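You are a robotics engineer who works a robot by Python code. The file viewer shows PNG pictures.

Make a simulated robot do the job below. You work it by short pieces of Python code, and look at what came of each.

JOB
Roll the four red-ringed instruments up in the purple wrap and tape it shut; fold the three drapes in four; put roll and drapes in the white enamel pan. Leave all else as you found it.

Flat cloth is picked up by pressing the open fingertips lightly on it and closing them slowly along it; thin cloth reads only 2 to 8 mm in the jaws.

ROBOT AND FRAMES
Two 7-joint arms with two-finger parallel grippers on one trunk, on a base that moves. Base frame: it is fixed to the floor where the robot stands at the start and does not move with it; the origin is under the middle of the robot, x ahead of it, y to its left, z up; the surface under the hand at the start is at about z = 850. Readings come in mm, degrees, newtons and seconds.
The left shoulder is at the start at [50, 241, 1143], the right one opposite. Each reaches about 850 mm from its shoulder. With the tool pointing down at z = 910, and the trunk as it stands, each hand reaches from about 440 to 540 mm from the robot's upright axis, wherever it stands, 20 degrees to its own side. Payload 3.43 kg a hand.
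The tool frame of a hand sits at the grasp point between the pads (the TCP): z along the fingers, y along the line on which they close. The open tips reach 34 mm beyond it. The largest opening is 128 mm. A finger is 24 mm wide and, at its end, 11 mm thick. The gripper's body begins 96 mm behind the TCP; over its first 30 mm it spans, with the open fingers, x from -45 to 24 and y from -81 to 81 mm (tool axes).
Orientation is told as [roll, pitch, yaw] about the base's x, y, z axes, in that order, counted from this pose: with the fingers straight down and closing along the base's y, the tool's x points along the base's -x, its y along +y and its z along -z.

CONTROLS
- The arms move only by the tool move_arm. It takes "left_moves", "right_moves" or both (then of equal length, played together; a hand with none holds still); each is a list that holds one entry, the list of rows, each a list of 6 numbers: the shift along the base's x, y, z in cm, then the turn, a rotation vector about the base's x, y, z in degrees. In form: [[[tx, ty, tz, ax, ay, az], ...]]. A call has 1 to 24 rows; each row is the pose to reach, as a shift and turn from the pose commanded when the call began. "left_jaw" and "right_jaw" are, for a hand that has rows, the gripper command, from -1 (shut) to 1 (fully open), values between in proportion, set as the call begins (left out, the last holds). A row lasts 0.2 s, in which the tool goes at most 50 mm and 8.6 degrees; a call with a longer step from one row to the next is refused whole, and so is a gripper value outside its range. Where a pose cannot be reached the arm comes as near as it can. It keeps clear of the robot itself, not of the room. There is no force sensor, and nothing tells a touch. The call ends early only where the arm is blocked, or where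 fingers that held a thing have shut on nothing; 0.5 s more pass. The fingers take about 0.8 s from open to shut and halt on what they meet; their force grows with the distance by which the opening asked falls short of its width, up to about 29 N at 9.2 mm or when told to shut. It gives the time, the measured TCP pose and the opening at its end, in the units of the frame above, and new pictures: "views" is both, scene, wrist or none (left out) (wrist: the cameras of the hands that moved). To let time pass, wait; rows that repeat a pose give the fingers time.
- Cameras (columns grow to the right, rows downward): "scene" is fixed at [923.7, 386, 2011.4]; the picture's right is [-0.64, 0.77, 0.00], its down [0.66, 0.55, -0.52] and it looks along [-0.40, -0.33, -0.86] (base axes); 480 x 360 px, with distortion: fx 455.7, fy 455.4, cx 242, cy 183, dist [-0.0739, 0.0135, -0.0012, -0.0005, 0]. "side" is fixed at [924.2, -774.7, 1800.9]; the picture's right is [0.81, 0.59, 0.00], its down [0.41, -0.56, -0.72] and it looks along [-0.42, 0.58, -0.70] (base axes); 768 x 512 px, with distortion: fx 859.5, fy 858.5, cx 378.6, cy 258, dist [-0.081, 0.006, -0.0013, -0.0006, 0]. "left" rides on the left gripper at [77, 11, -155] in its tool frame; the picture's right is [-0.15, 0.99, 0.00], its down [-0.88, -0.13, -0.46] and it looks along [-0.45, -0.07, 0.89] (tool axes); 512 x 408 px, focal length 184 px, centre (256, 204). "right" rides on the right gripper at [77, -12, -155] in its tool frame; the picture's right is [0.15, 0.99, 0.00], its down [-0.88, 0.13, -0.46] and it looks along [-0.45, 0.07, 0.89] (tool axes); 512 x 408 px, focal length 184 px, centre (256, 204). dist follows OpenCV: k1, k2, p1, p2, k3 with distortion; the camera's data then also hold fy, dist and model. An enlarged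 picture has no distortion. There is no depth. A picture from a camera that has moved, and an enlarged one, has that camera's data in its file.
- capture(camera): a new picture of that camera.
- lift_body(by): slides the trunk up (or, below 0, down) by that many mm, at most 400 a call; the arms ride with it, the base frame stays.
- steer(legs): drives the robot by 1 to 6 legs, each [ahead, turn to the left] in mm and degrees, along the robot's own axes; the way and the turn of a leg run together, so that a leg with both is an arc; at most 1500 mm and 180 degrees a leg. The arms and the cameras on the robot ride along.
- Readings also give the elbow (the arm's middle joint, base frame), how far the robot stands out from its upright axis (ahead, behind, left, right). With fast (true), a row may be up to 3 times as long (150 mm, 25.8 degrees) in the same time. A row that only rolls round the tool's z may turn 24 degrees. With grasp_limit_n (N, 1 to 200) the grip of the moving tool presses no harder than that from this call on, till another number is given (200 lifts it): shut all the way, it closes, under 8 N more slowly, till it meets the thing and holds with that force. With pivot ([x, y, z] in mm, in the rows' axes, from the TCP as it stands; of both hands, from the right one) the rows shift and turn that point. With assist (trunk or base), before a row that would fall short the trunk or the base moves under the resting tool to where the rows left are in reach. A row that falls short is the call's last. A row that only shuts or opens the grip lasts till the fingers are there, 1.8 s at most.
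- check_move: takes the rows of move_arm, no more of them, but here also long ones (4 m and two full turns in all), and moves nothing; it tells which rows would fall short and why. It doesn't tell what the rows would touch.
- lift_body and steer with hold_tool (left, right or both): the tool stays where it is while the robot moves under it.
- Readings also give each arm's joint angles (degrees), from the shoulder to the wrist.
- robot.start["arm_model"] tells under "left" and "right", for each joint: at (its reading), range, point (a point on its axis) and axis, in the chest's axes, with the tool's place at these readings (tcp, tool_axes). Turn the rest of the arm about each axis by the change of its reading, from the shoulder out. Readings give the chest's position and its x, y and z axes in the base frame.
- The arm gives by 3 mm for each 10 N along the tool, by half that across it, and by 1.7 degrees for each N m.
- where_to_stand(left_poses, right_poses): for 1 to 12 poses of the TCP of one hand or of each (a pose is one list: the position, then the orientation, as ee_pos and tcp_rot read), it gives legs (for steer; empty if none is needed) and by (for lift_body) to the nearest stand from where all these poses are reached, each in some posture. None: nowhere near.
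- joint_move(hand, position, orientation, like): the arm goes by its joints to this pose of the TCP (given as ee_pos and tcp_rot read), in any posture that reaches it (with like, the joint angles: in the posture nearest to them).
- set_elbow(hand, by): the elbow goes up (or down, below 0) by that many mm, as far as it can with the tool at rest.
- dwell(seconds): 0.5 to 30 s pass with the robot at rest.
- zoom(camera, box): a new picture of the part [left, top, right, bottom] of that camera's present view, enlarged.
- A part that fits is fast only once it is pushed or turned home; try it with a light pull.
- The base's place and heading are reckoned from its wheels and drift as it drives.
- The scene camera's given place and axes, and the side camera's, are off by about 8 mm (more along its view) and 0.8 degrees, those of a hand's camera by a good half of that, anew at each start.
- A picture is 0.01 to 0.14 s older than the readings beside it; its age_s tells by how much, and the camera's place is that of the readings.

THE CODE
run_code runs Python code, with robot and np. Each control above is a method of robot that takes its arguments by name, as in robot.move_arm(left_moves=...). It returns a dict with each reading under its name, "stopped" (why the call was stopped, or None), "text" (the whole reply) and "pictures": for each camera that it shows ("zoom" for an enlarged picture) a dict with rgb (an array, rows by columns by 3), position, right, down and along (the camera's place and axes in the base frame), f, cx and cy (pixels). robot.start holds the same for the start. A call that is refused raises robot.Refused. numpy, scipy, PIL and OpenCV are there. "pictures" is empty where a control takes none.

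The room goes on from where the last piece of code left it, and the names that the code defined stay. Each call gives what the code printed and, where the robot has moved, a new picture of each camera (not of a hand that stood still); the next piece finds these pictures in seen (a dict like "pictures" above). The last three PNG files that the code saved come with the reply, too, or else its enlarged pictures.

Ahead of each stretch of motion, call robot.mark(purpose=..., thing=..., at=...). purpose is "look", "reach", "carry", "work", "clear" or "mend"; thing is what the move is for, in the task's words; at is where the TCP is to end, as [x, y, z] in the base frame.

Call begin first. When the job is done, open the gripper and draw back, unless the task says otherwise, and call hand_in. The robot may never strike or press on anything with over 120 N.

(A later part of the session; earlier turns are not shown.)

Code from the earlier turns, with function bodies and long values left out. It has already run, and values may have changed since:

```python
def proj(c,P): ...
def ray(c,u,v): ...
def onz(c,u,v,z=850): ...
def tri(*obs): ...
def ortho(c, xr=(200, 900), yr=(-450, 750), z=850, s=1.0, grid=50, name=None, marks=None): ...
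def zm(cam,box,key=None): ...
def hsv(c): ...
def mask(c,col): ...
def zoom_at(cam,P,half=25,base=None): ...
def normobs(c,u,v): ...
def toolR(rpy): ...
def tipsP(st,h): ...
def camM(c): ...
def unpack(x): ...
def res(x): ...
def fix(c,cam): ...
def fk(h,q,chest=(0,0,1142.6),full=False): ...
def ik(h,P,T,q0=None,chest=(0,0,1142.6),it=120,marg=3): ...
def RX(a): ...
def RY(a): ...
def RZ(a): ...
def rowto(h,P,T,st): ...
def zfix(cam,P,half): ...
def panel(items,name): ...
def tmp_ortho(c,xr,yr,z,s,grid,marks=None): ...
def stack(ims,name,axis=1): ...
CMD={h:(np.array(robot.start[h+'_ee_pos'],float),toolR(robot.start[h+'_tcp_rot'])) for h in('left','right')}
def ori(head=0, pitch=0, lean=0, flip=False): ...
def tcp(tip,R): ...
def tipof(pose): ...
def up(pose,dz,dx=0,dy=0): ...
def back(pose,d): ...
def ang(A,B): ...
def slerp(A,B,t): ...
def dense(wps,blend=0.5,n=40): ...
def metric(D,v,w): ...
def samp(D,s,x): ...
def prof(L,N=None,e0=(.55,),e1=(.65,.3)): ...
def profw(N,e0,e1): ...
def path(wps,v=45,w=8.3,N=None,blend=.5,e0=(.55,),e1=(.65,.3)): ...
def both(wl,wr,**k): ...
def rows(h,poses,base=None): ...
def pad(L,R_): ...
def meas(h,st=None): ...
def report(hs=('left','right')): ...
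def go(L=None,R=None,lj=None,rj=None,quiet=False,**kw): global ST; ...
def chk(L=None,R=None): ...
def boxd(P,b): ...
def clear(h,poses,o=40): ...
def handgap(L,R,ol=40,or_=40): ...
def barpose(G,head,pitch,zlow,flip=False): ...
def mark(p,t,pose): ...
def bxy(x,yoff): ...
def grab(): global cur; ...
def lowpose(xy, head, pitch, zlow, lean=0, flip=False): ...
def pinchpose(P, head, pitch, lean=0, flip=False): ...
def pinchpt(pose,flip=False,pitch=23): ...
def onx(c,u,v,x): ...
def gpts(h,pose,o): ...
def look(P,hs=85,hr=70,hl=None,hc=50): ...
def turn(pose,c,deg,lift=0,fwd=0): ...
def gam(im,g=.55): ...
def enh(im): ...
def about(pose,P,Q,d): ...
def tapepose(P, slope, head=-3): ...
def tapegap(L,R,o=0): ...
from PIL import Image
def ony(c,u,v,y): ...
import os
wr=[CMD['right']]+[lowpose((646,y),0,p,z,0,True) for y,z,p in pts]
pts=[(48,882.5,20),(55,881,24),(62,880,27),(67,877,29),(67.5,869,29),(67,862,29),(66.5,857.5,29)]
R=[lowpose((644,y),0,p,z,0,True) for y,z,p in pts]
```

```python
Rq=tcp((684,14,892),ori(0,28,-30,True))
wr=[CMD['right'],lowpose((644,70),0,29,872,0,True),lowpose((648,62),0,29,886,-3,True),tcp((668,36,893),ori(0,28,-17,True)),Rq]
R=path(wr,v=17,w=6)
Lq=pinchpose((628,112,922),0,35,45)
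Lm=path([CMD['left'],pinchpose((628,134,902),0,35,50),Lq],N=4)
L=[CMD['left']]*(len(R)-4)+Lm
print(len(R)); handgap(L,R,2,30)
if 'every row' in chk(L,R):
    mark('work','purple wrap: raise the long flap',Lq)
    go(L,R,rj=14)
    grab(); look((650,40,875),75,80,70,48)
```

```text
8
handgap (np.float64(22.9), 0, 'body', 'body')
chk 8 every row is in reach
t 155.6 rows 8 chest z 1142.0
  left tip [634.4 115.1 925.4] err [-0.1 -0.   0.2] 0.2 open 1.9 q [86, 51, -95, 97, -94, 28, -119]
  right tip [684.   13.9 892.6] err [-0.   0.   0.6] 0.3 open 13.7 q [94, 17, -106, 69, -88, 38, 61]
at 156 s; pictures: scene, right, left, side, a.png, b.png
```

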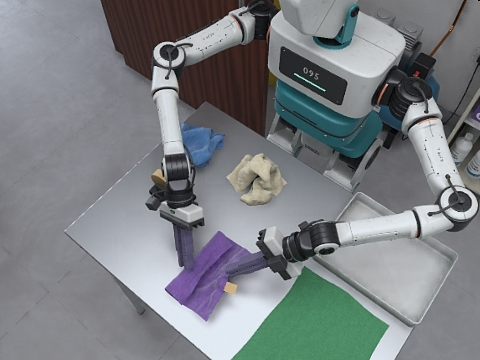

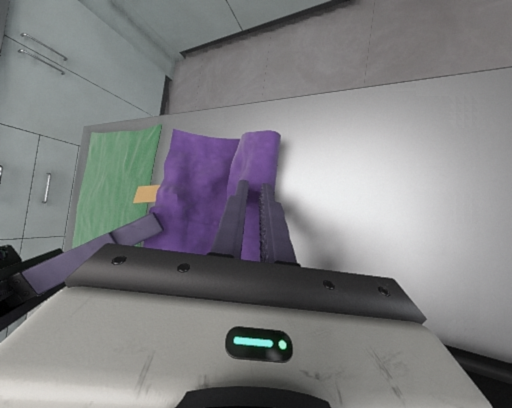

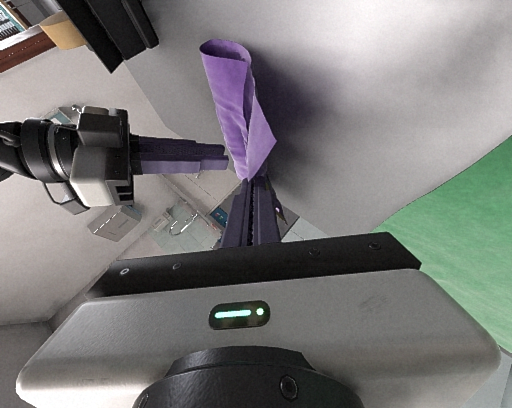

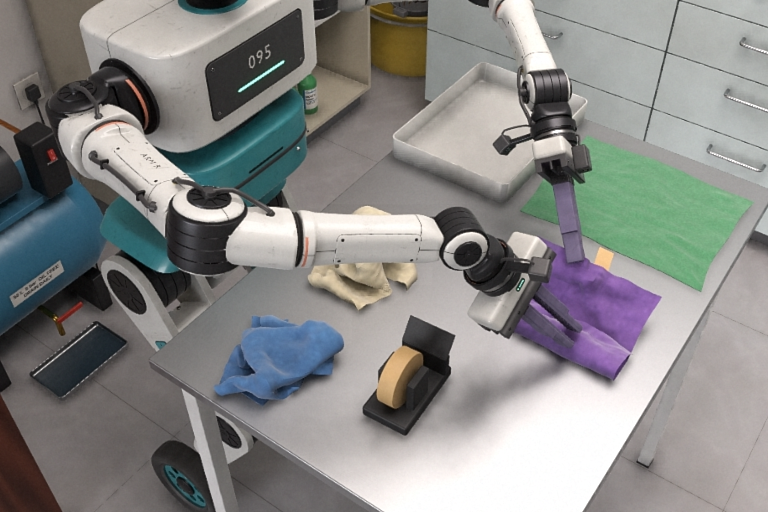

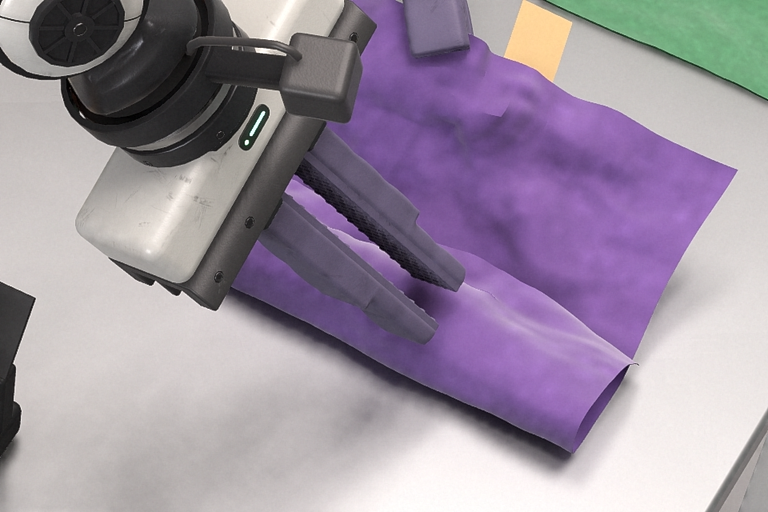

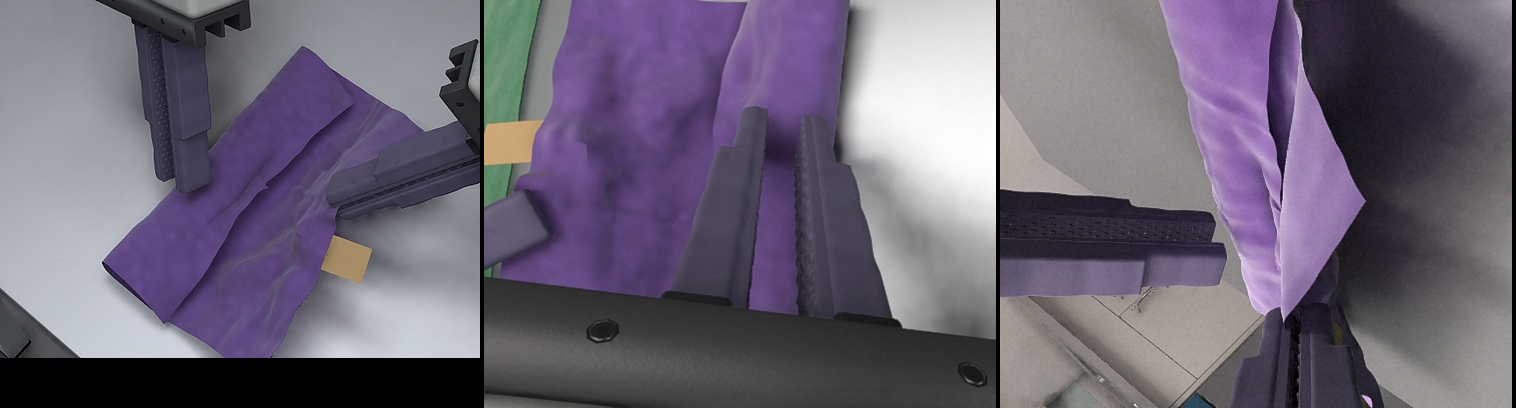

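```python
pts=[(82,928,32),(52,924,15),(22,913,0),(-4,902,-10),(-22,894,-15)]
L=path([CMD['left']]+[pinchpose((629,y,z),0,35,l) for y,z,l in pts],v=17,w=6)
Rw=tcp((680,-115,965),ori(0,24,-42,True))
R=path([CMD['right'],tcp((683,-20,908),ori(0,28,-35,True)),Rw],N=len(L)-2); R=[CMD['right']]+R+[Rw]
print(len(L)); handgap(L,R,2,14); clear('left',L,2); clear('right',R,14)
if 'every row' in chk(L,R):
    mark('work','purple wrap: roll the long flap over the instruments',L[-1])
    go(L,R)
    grab(); look((650,15,875),75,80,70,48)
```

```text
13
handgap (np.float64(45.1), 12, 'body', 'body')
left clear {'body-disp': (17.3, 12)}
right clear {'fing-table': (27.8, 0), 'body-disp': (20.7, 0)}
chk 13 every row is in reach
t 158.9 rows 13 chest z 1142.1
  left tip [635.5 -23.1 898.5] err [-0.1 -0.1  0.1] 0.3 open 1.9 q [98, -7, -109, 64, -112, 78, -108]
  right tip [ 679.5 -115.2  964.9] err [-0.5 -0.3 -0.2] 0.2 open 13.7 q [91, 39, -90, 70, -65, 49, 32]
at 163 s; pictures: scene, right, left, side, a.png, b.png
```

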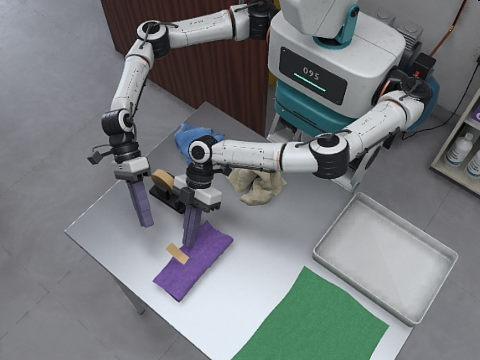

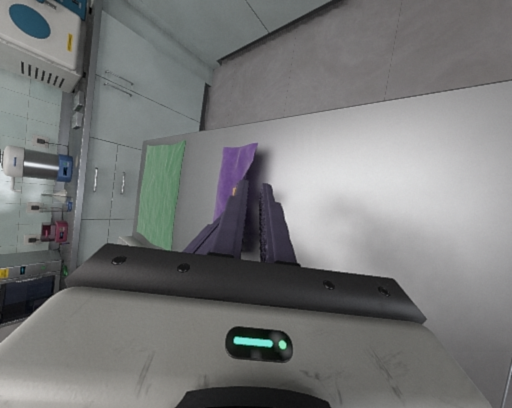

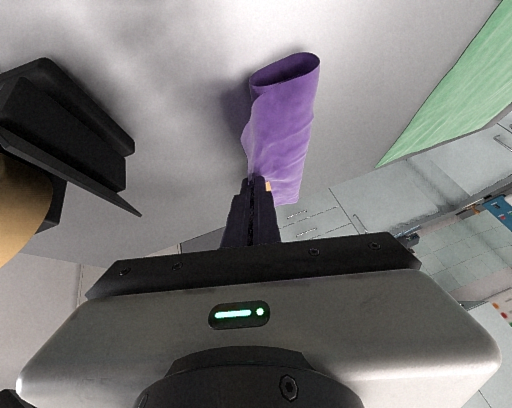

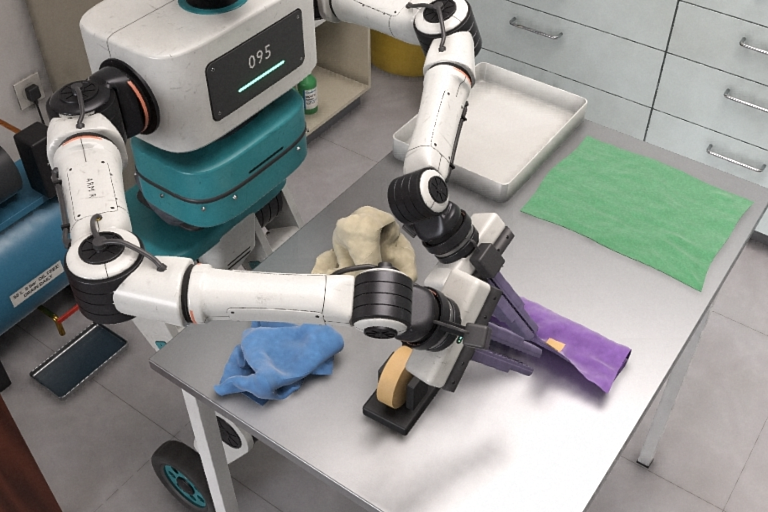

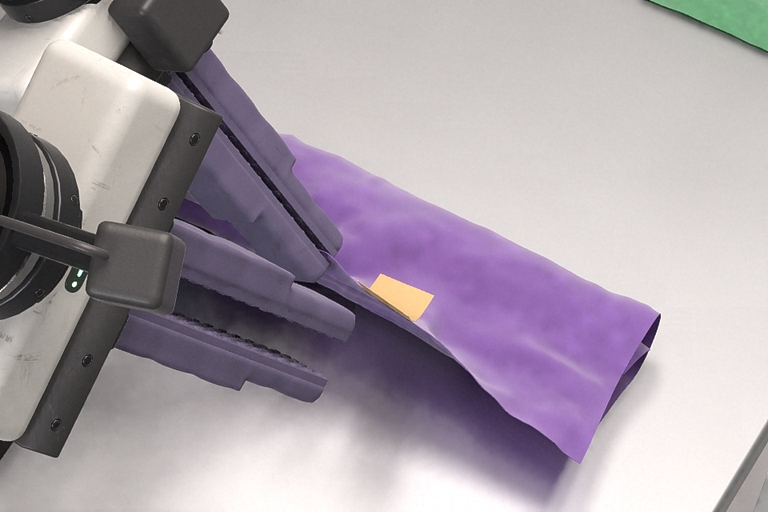

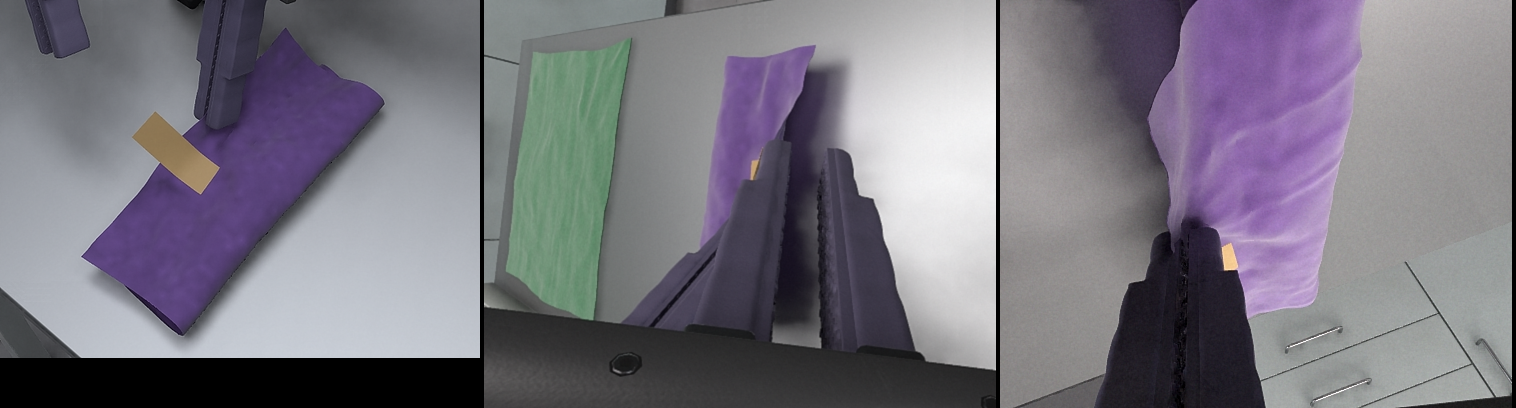

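```python
cc=zfix('scene',(650,10,875),48); cs=zfix('side',(680,10,875),70)
a=tmp_ortho(cc,(520,780),(-90,90),875,3,20); b=tmp_ortho(cs,(520,780),(-90,90),875,3,20)
stack([a,b],'a.png'); os.remove('/tmp/_t.png')
cl=zfix('left',(545,20,868),45); Image.fromarray(gam(cl['rgb'],.6)).save('b.png')
ce=zfix('side',(757,15,868),28); Image.fromarray(gam(ce['rgb'],.6)).save('c.png')
```

```text
at 164 s; pictures: a.png, b.png, c.png
```

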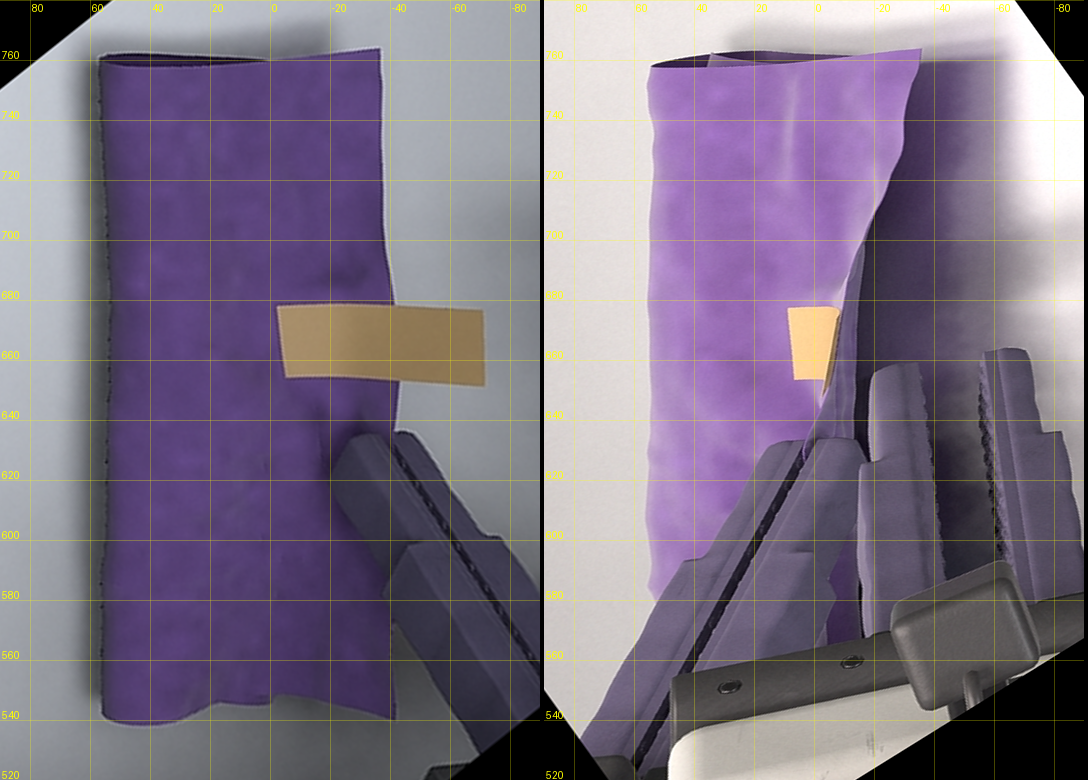

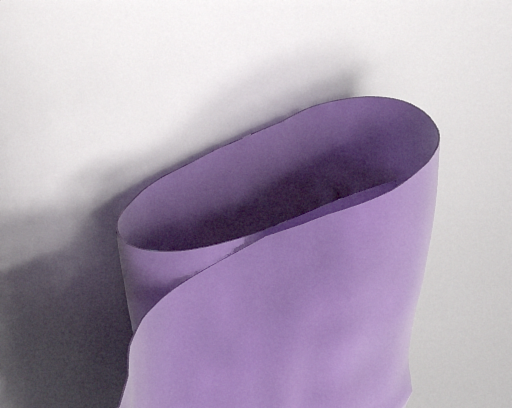

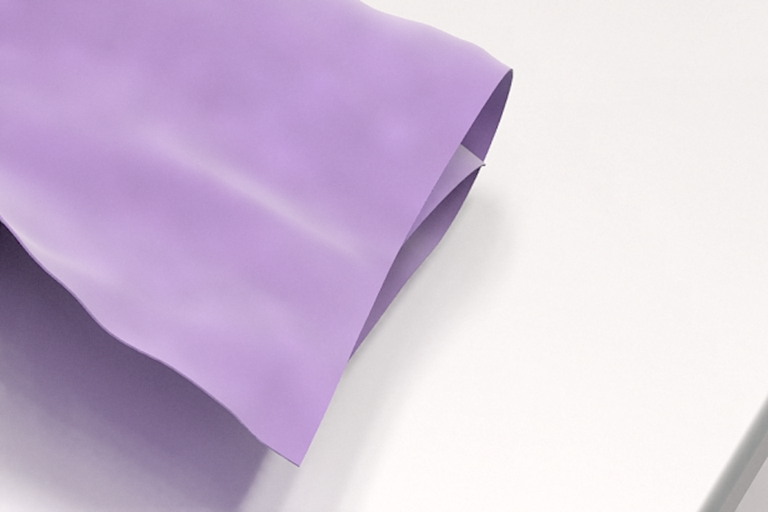

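```python
L0=CMD['left']
mark('clear','purple wrap: let go of the long flap',back(L0,40))
go([up(L0,-3,0,-1)],lj=14)
Lk=tcp((585,200,985),ori(0,25,10))
L=path([CMD['left'],up(back(CMD['left'],36),6,0,8),tcp((592,60,965),ori(0,32,-3)),Lk],v=36,w=7)
Rg0=lowpose((646,18),0,22,922,0,True)
R=path([CMD['right'],tcp((672,-60,965),ori(0,23,-20,True)),Rg0],N=7,w=9); n_=4; R=[CMD['right']]*n_+R
L,R=pad(L,R); print(len(L)); handgap(L,R,14,64); clear('left',L,14); clear('right',R,64)
if 'every row' in chk(L,R):
    mark('reach','roll: grip it across at the tape',Rg0)
    go(L,R,rj=64)
    grab(); look((655,5,875),70,80,None,48)
    cc=zfix('scene',(650,10,875),48); cs=zfix('side',(660,10,875),80)
    a=tmp_ortho(cc,(520,780),(-90,90),875,3,20); b=tmp_ortho(cs,(520,780),(-90,90),875,3,20)
    stack([a,b],'d.png'); os.remove('/tmp/_t.png')
```

```text
t 164.3 rows 1 chest z 1142.1
  left tip [636.1 -24.3 895.5] err [ 0.5 -0.2  0.1] 0.2 open 13.7 q [98, -8, -109, 63, -112, 78, -108]
11
handgap (np.float64(46.6), 0, 'body', 'body')
left clear {}
right clear {}
chk 11 every row is in reach
t 167.0 rows 11 chest z 1143.5
  left tip [584.9 199.9 985.1] err [-0.1 -0.2  0.2] 0.2 open 13.7 q [105, 48, -96, 98, -93, 71, -126]
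  right tip [655.2  17.3 926.5] err [-0.1 -0.6 -0. ] 0.3 open 63.6 q [103, -4, -110, 51, -84, 69, 56]
at 167 s; pictures: scene, right, left, side, a.png, b.png, d.png
```

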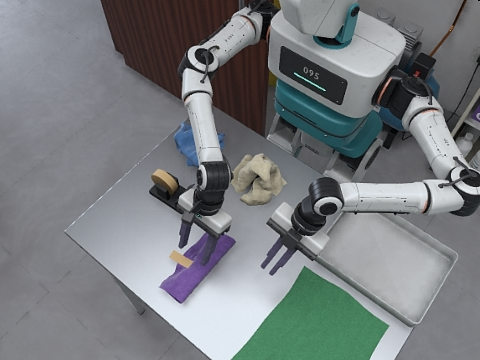

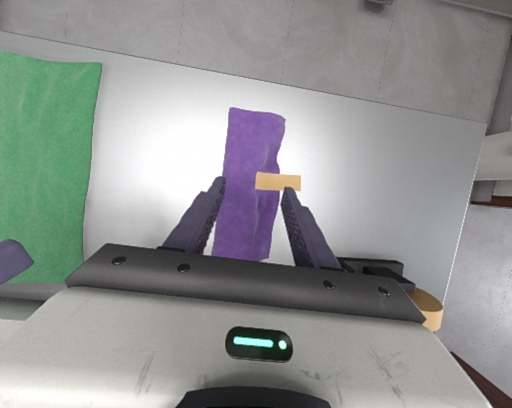

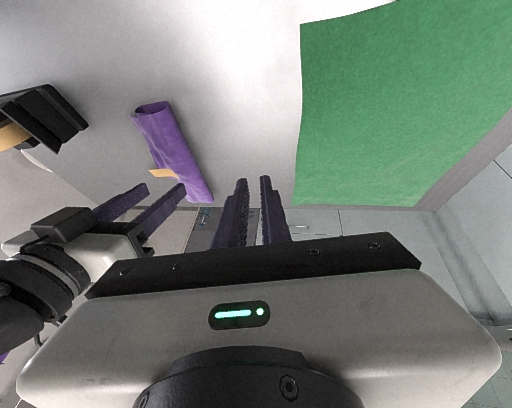

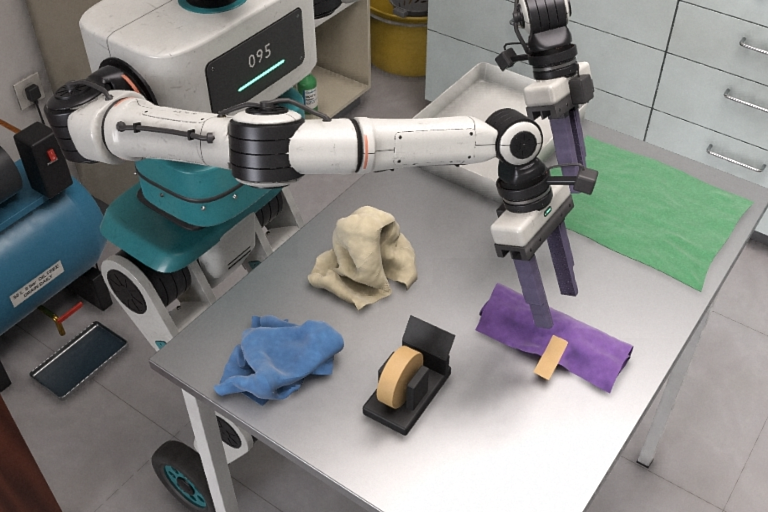

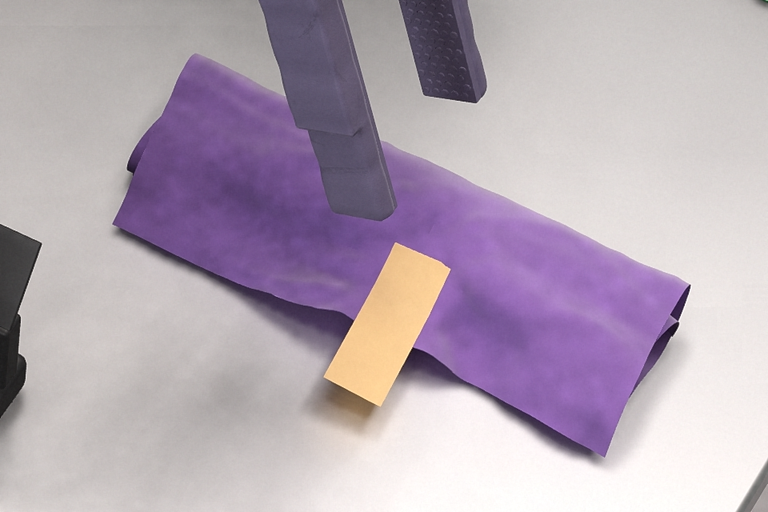

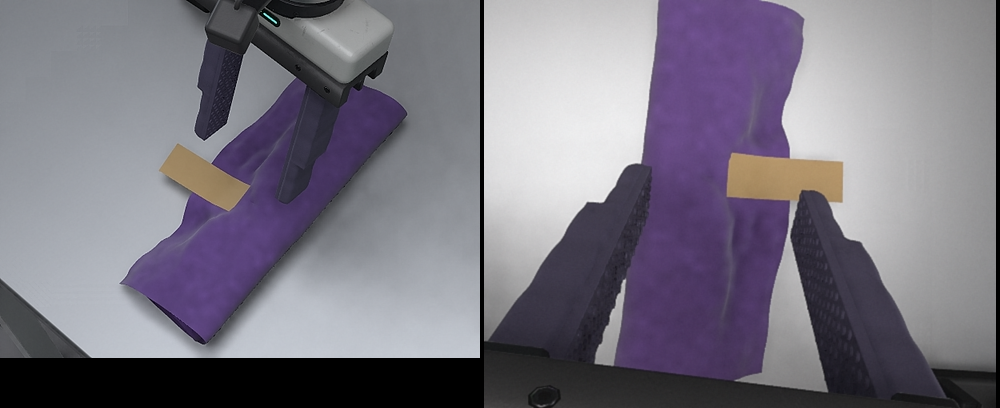

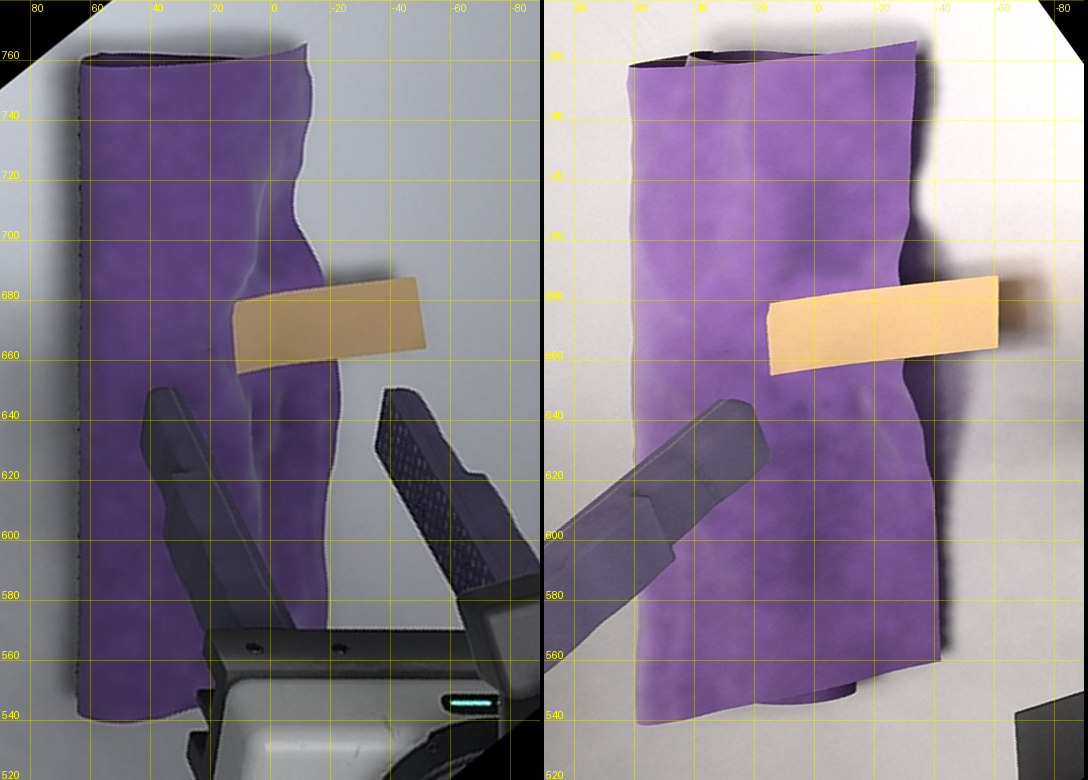

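```python
Rg=lowpose((652,29),0,22,853.4,0,True)
R=path([CMD['right'],lowpose((651,28),0,22,897,0,True),Rg],v=16)
if 'every row' in chk(None,R):
    mark('reach','roll: grip it across at the tape',Rg)
    go(None,R,rj=76)
    grab(); look((660,15,868),50,70,60,34)
```

```text
chk 6 every row is in reach
t 168.5 rows 6 chest z 1143.5
  right tip [661.3  28.6 858. ] err [-0.  -0.3  0.1] 0.3 open 75.8 q [96, -8, -113, 45, -87, 64, 56]
at 169 s; pictures: scene, right, side, a.png, b.png
```

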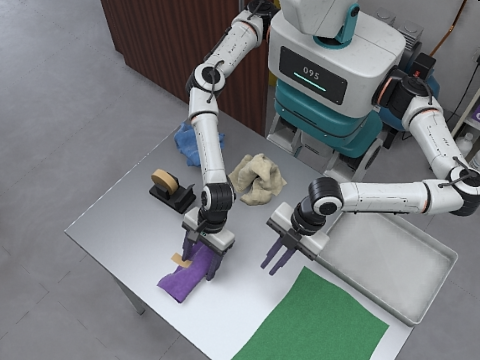

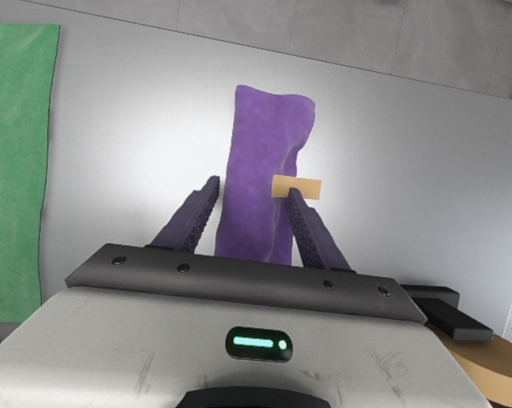

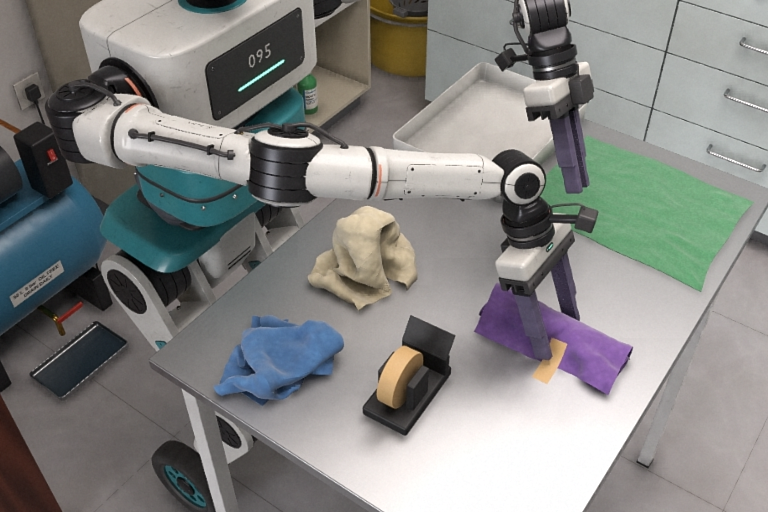

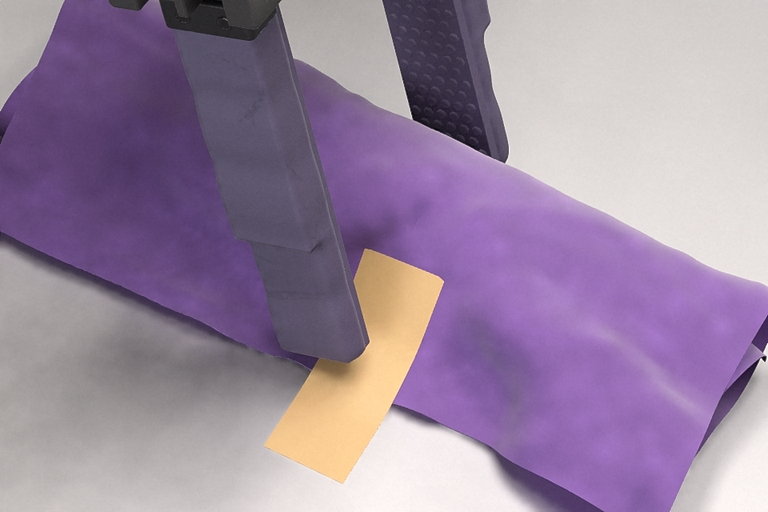

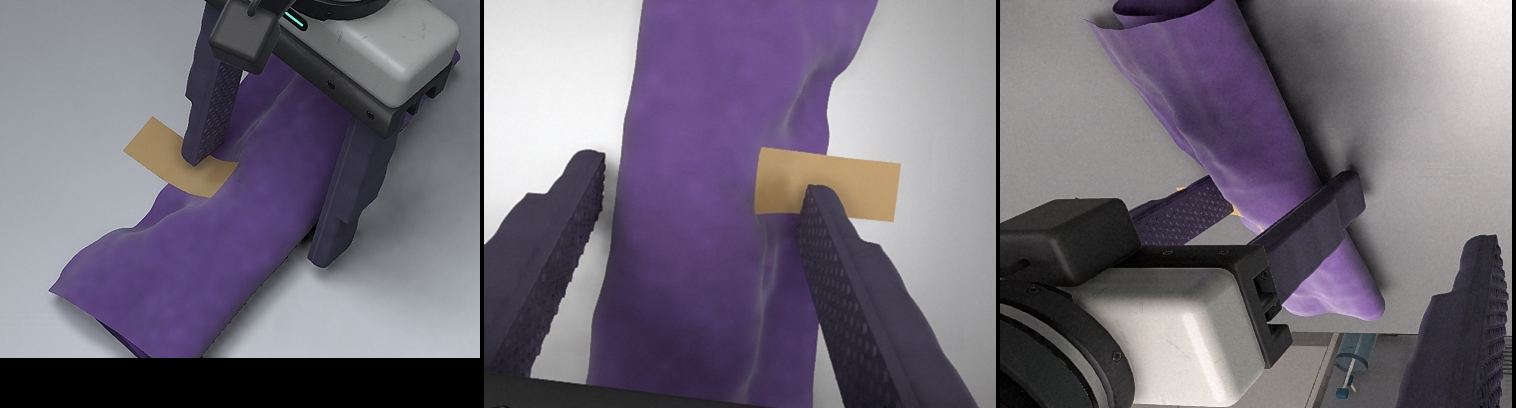

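```python
R=[up(Rg,0,0,-2),up(Rg,0,0,-4),up(Rg,0,0,-5)]
mark('work','roll: squeeze it tight',R[-1])
go(None,R,rj=0,grasp_limit_n=20)
ST=robot.dwell(seconds=0.5); report(['right'])
grab(); look((660,15,868),60,70,70,40)
```

```text
t 169.6 rows 3 chest z 1143.5
  right tip [661.6  23.7 857.6] err [ 0.3 -0.2 -0.3] 0.3 open 47.7 q [96, -7, -113, 46, -88, 64, 56]
  right tip [661.6  22.7 857.8] err [ 0.3 -1.  -0.1] 0.5 open 28.1 q [96, -7, -113, 47, -88, 64, 56]
at 171 s; pictures: scene, right, side, a.png, b.png
```

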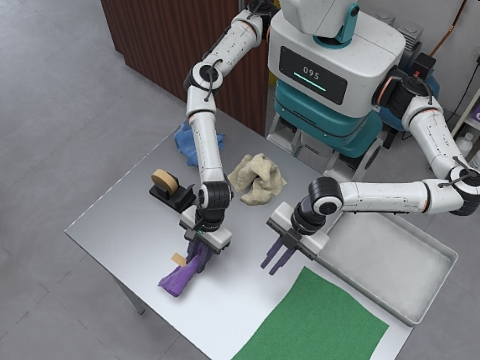

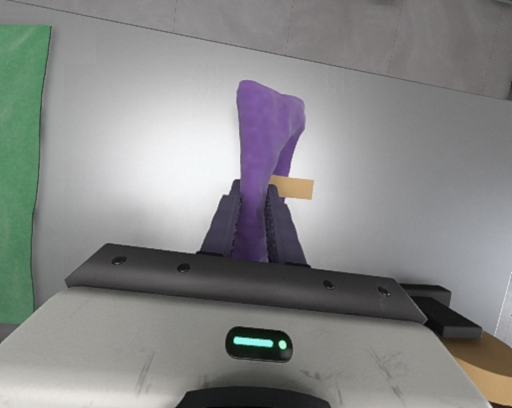

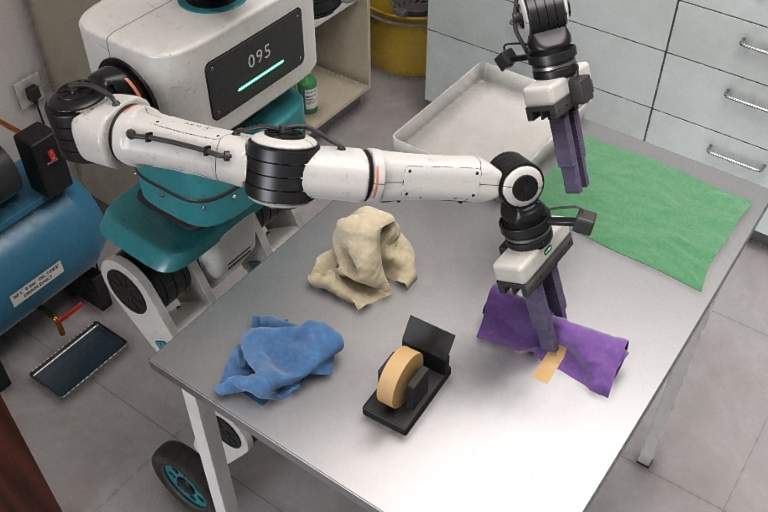

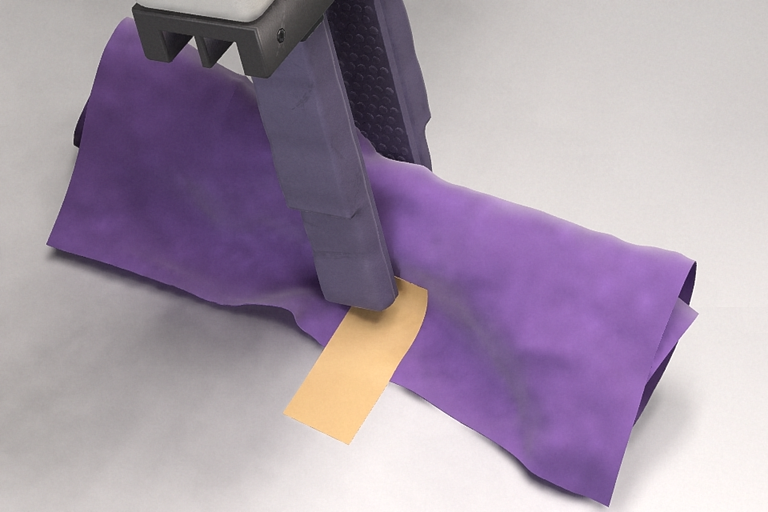

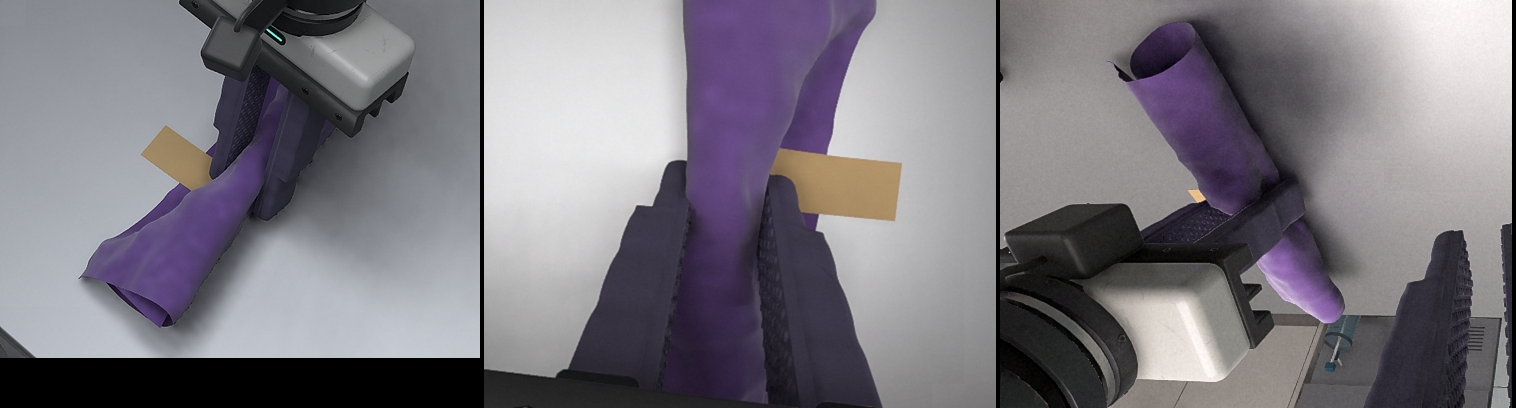

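```python
Rg1=CMD['right']
Lg=lowpose((628,27),0,25,853.2)
Lg0=lowpose((626,27),0,25,915)
Rw=tcp((655,-95,1010),ori(0,22,-25,True))
R=path([up(Rg1,0,0,4),up(Rg1,50,0,4),tcp((660,-30,975),ori(0,22,-12,True)),Rw],v=34)
L=[CMD['left']]*3+path([CMD['left'],tcp((615,110,965),ori(0,25,5)),Lg0],v=34)
L,R=pad(L,R); print(len(L)); handgap(L,R,70,62); clear('right',R,62); clear('left',L+[Lg],70)
if 'every row' in chk(L+[Lg],R+[R[-1]]):
    mark('clear','roll: let go to change hands',Rw)
    go(None,[up(Rg1,0,0,4)],rj=60)
    mark('reach','roll: grip it beside the tape',Lg)
    go(L,R,lj=72)
    grab(); look((655,15,875),70,None,70,48)
    cc=zfix('scene',(650,10,875),48); cs=zfix('side',(660,10,875),80)
    a=tmp_ortho(cc,(520,780),(-90,90),870,3,20); b=tmp_ortho(cs,(520,780),(-90,90),870,3,20)
    stack([a,b],'d.png'); os.remove('/tmp/_t.png')
```

```text
11
handgap (np.float64(31.7), 10, 'body', 'fing')
right clear {'fing-table': (21.6, 0)}
left clear {'fing-table': (2.9, 11)}
chk 12 every row is in reach
t 171.8 rows 1 chest z 1143.4
  right tip [661.2  28.2 857.7] err [ 0.1  0.2 -0.1] 0.3 open 59.9 q [96, -8, -113, 45, -87, 64, 55]
t 174.6 rows 11 chest z 1142.7
  left tip [634.5  26.3 919.4] err [-0.5 -0.7 -0.6] 0.2 open 71.4 q [99, 10, -100, 72, -101, 73, -116]
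  right tip [ 655.2  -95.6 1010.3] err [ 0.2 -0.6  0.3] 0.0 open 59.9 q [106, 31, -99, 73, -74, 61, 46]
at 175 s; pictures: scene, right, left, side, a.png, b.png, d.png
```

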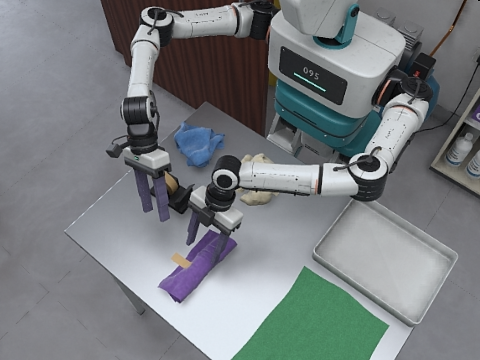

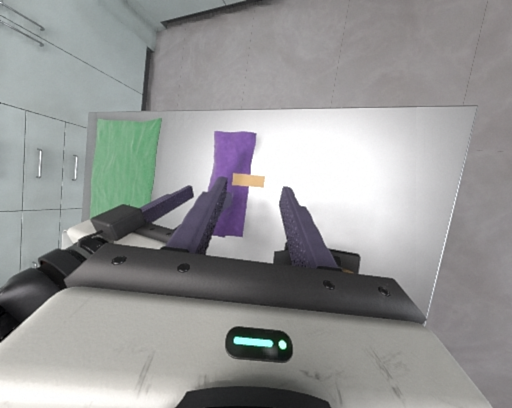

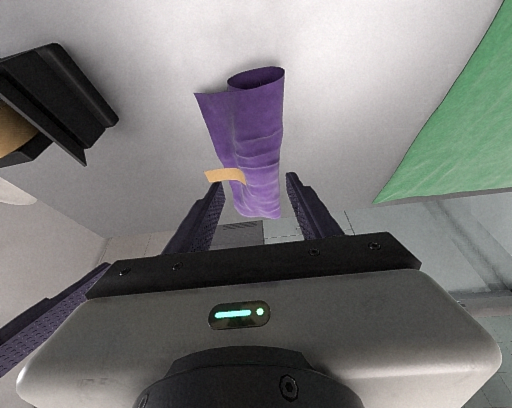

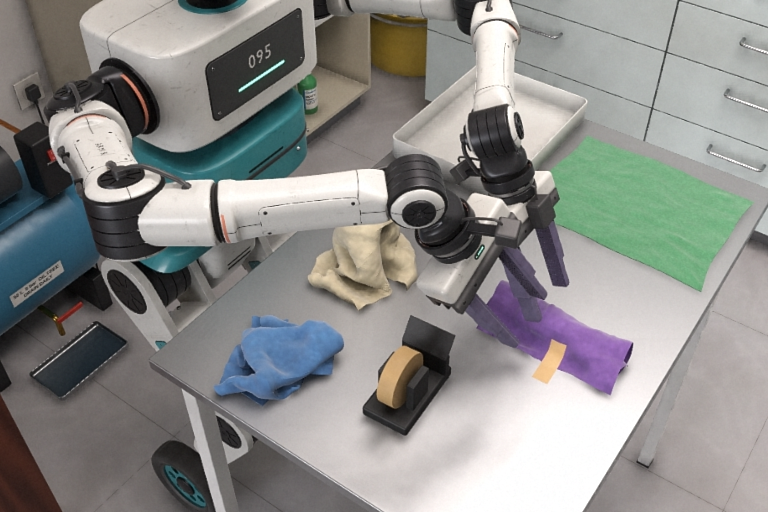

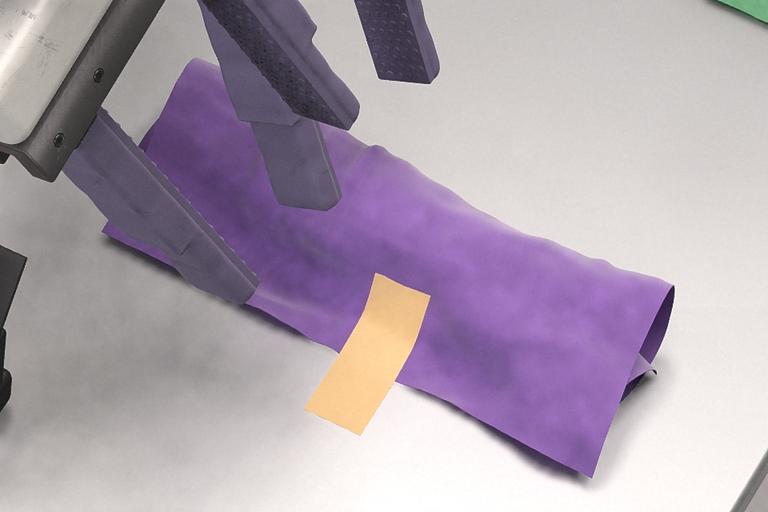

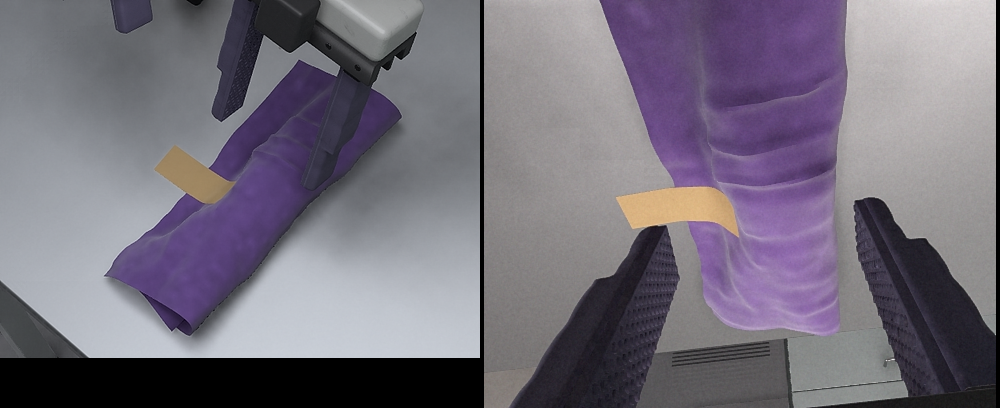

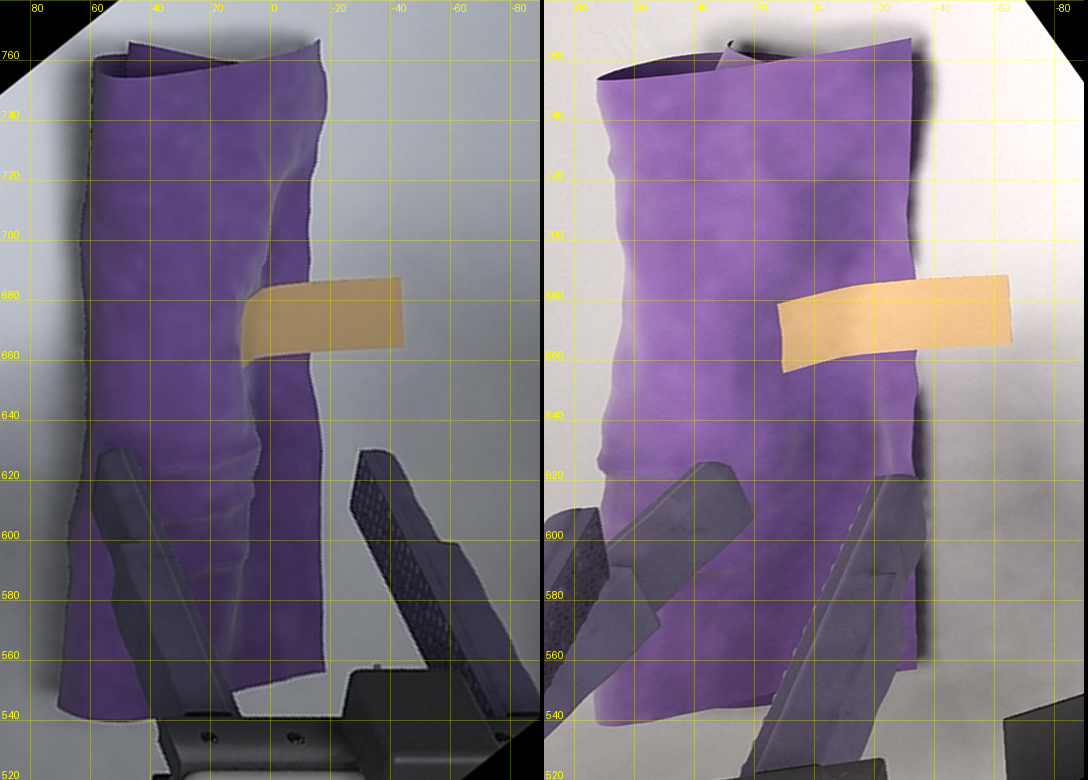

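```python
Lg=lowpose((628,30),0,25,852.8)
L=path([CMD['left'],lowpose((627,30),0,25,895),Lg],v=18)
go(L)
L=[up(Lg,0,0,-1.5),up(Lg,0,0,-3.5),up(Lg,0,0,-5.5),up(Lg,0,0,-6.5),up(Lg,0,0,-6.5)]
mark('work','roll: grip it beside the tape',L[-1])
go(L,lj=0,grasp_limit_n=24)
grab(); look((655,15,870),62,None,70,42)
```

```text
t 176.1 rows 5 chest z 1142.6
  left tip [636.9  29.9 857.9] err [-0.1 -0.1  0.1] 0.2 open 71.4 q [94, 10, -105, 71, -104, 67, -113]
t 177.5 rows 5 chest z 1142.6
  left tip [636.9  23.3 858.5] err [-0.1 -0.1  0.6] 0.2 open 37.4 q [94, 9, -105, 70, -104, 67, -113]
at 182 s; pictures: scene, left, side, a.png, b.png
```

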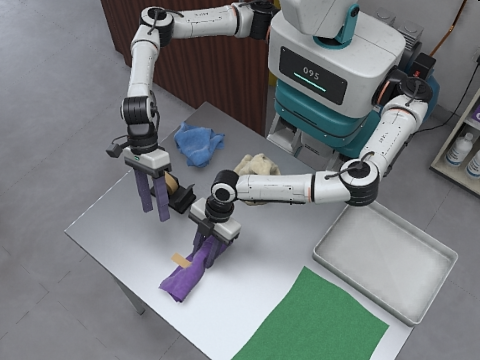

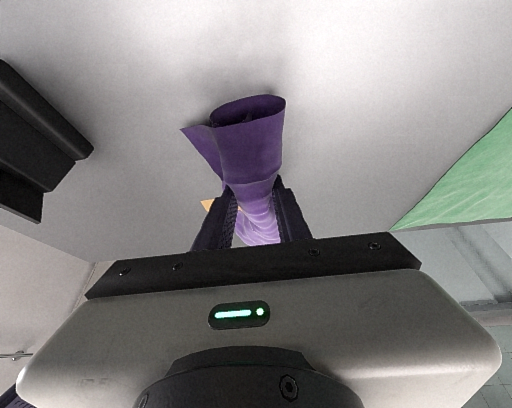

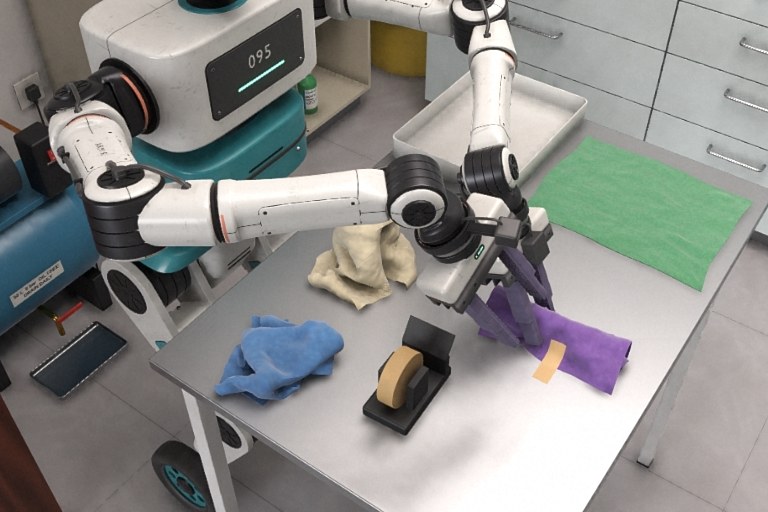

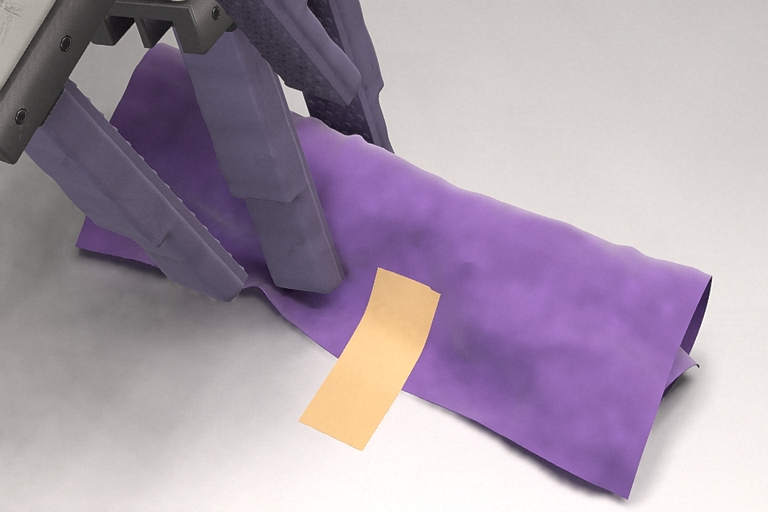

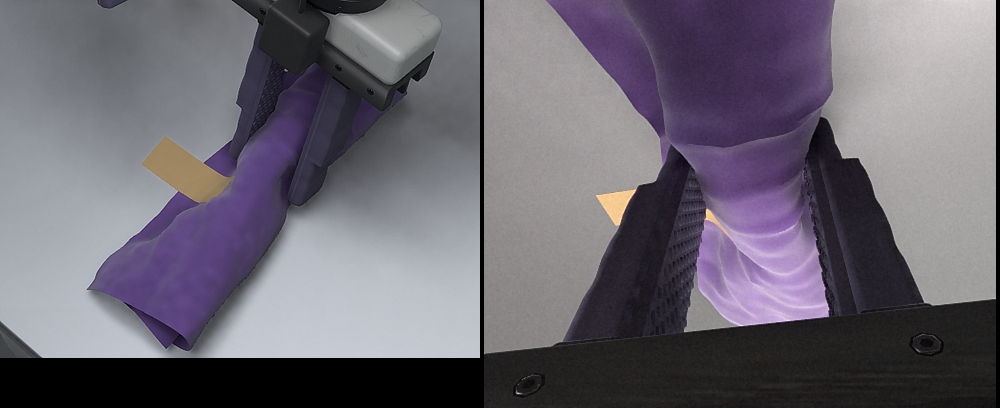

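```python
r_=robot.capture(camera='left'); print({k:v for k,v in r_.items() if 'open' in k}, r_['text'][:300])
cl=zfix('left',(548,22,868),36); Image.fromarray(gam(cl['rgb'],.45)).resize((1024,816),Image.LANCZOS).save('b.png')
cc=zfix('scene',(650,10,875),48); cs=zfix('side',(660,10,875),80)
a=tmp_ortho(cc,(520,780),(-90,90),870,3,20); b=tmp_ortho(cs,(520,780),(-90,90),870,3,20)
stack([a,b],'d.png'); os.remove('/tmp/_t.png')
```

```text
{} taken
at 188 s; pictures: b.png, d.png
```

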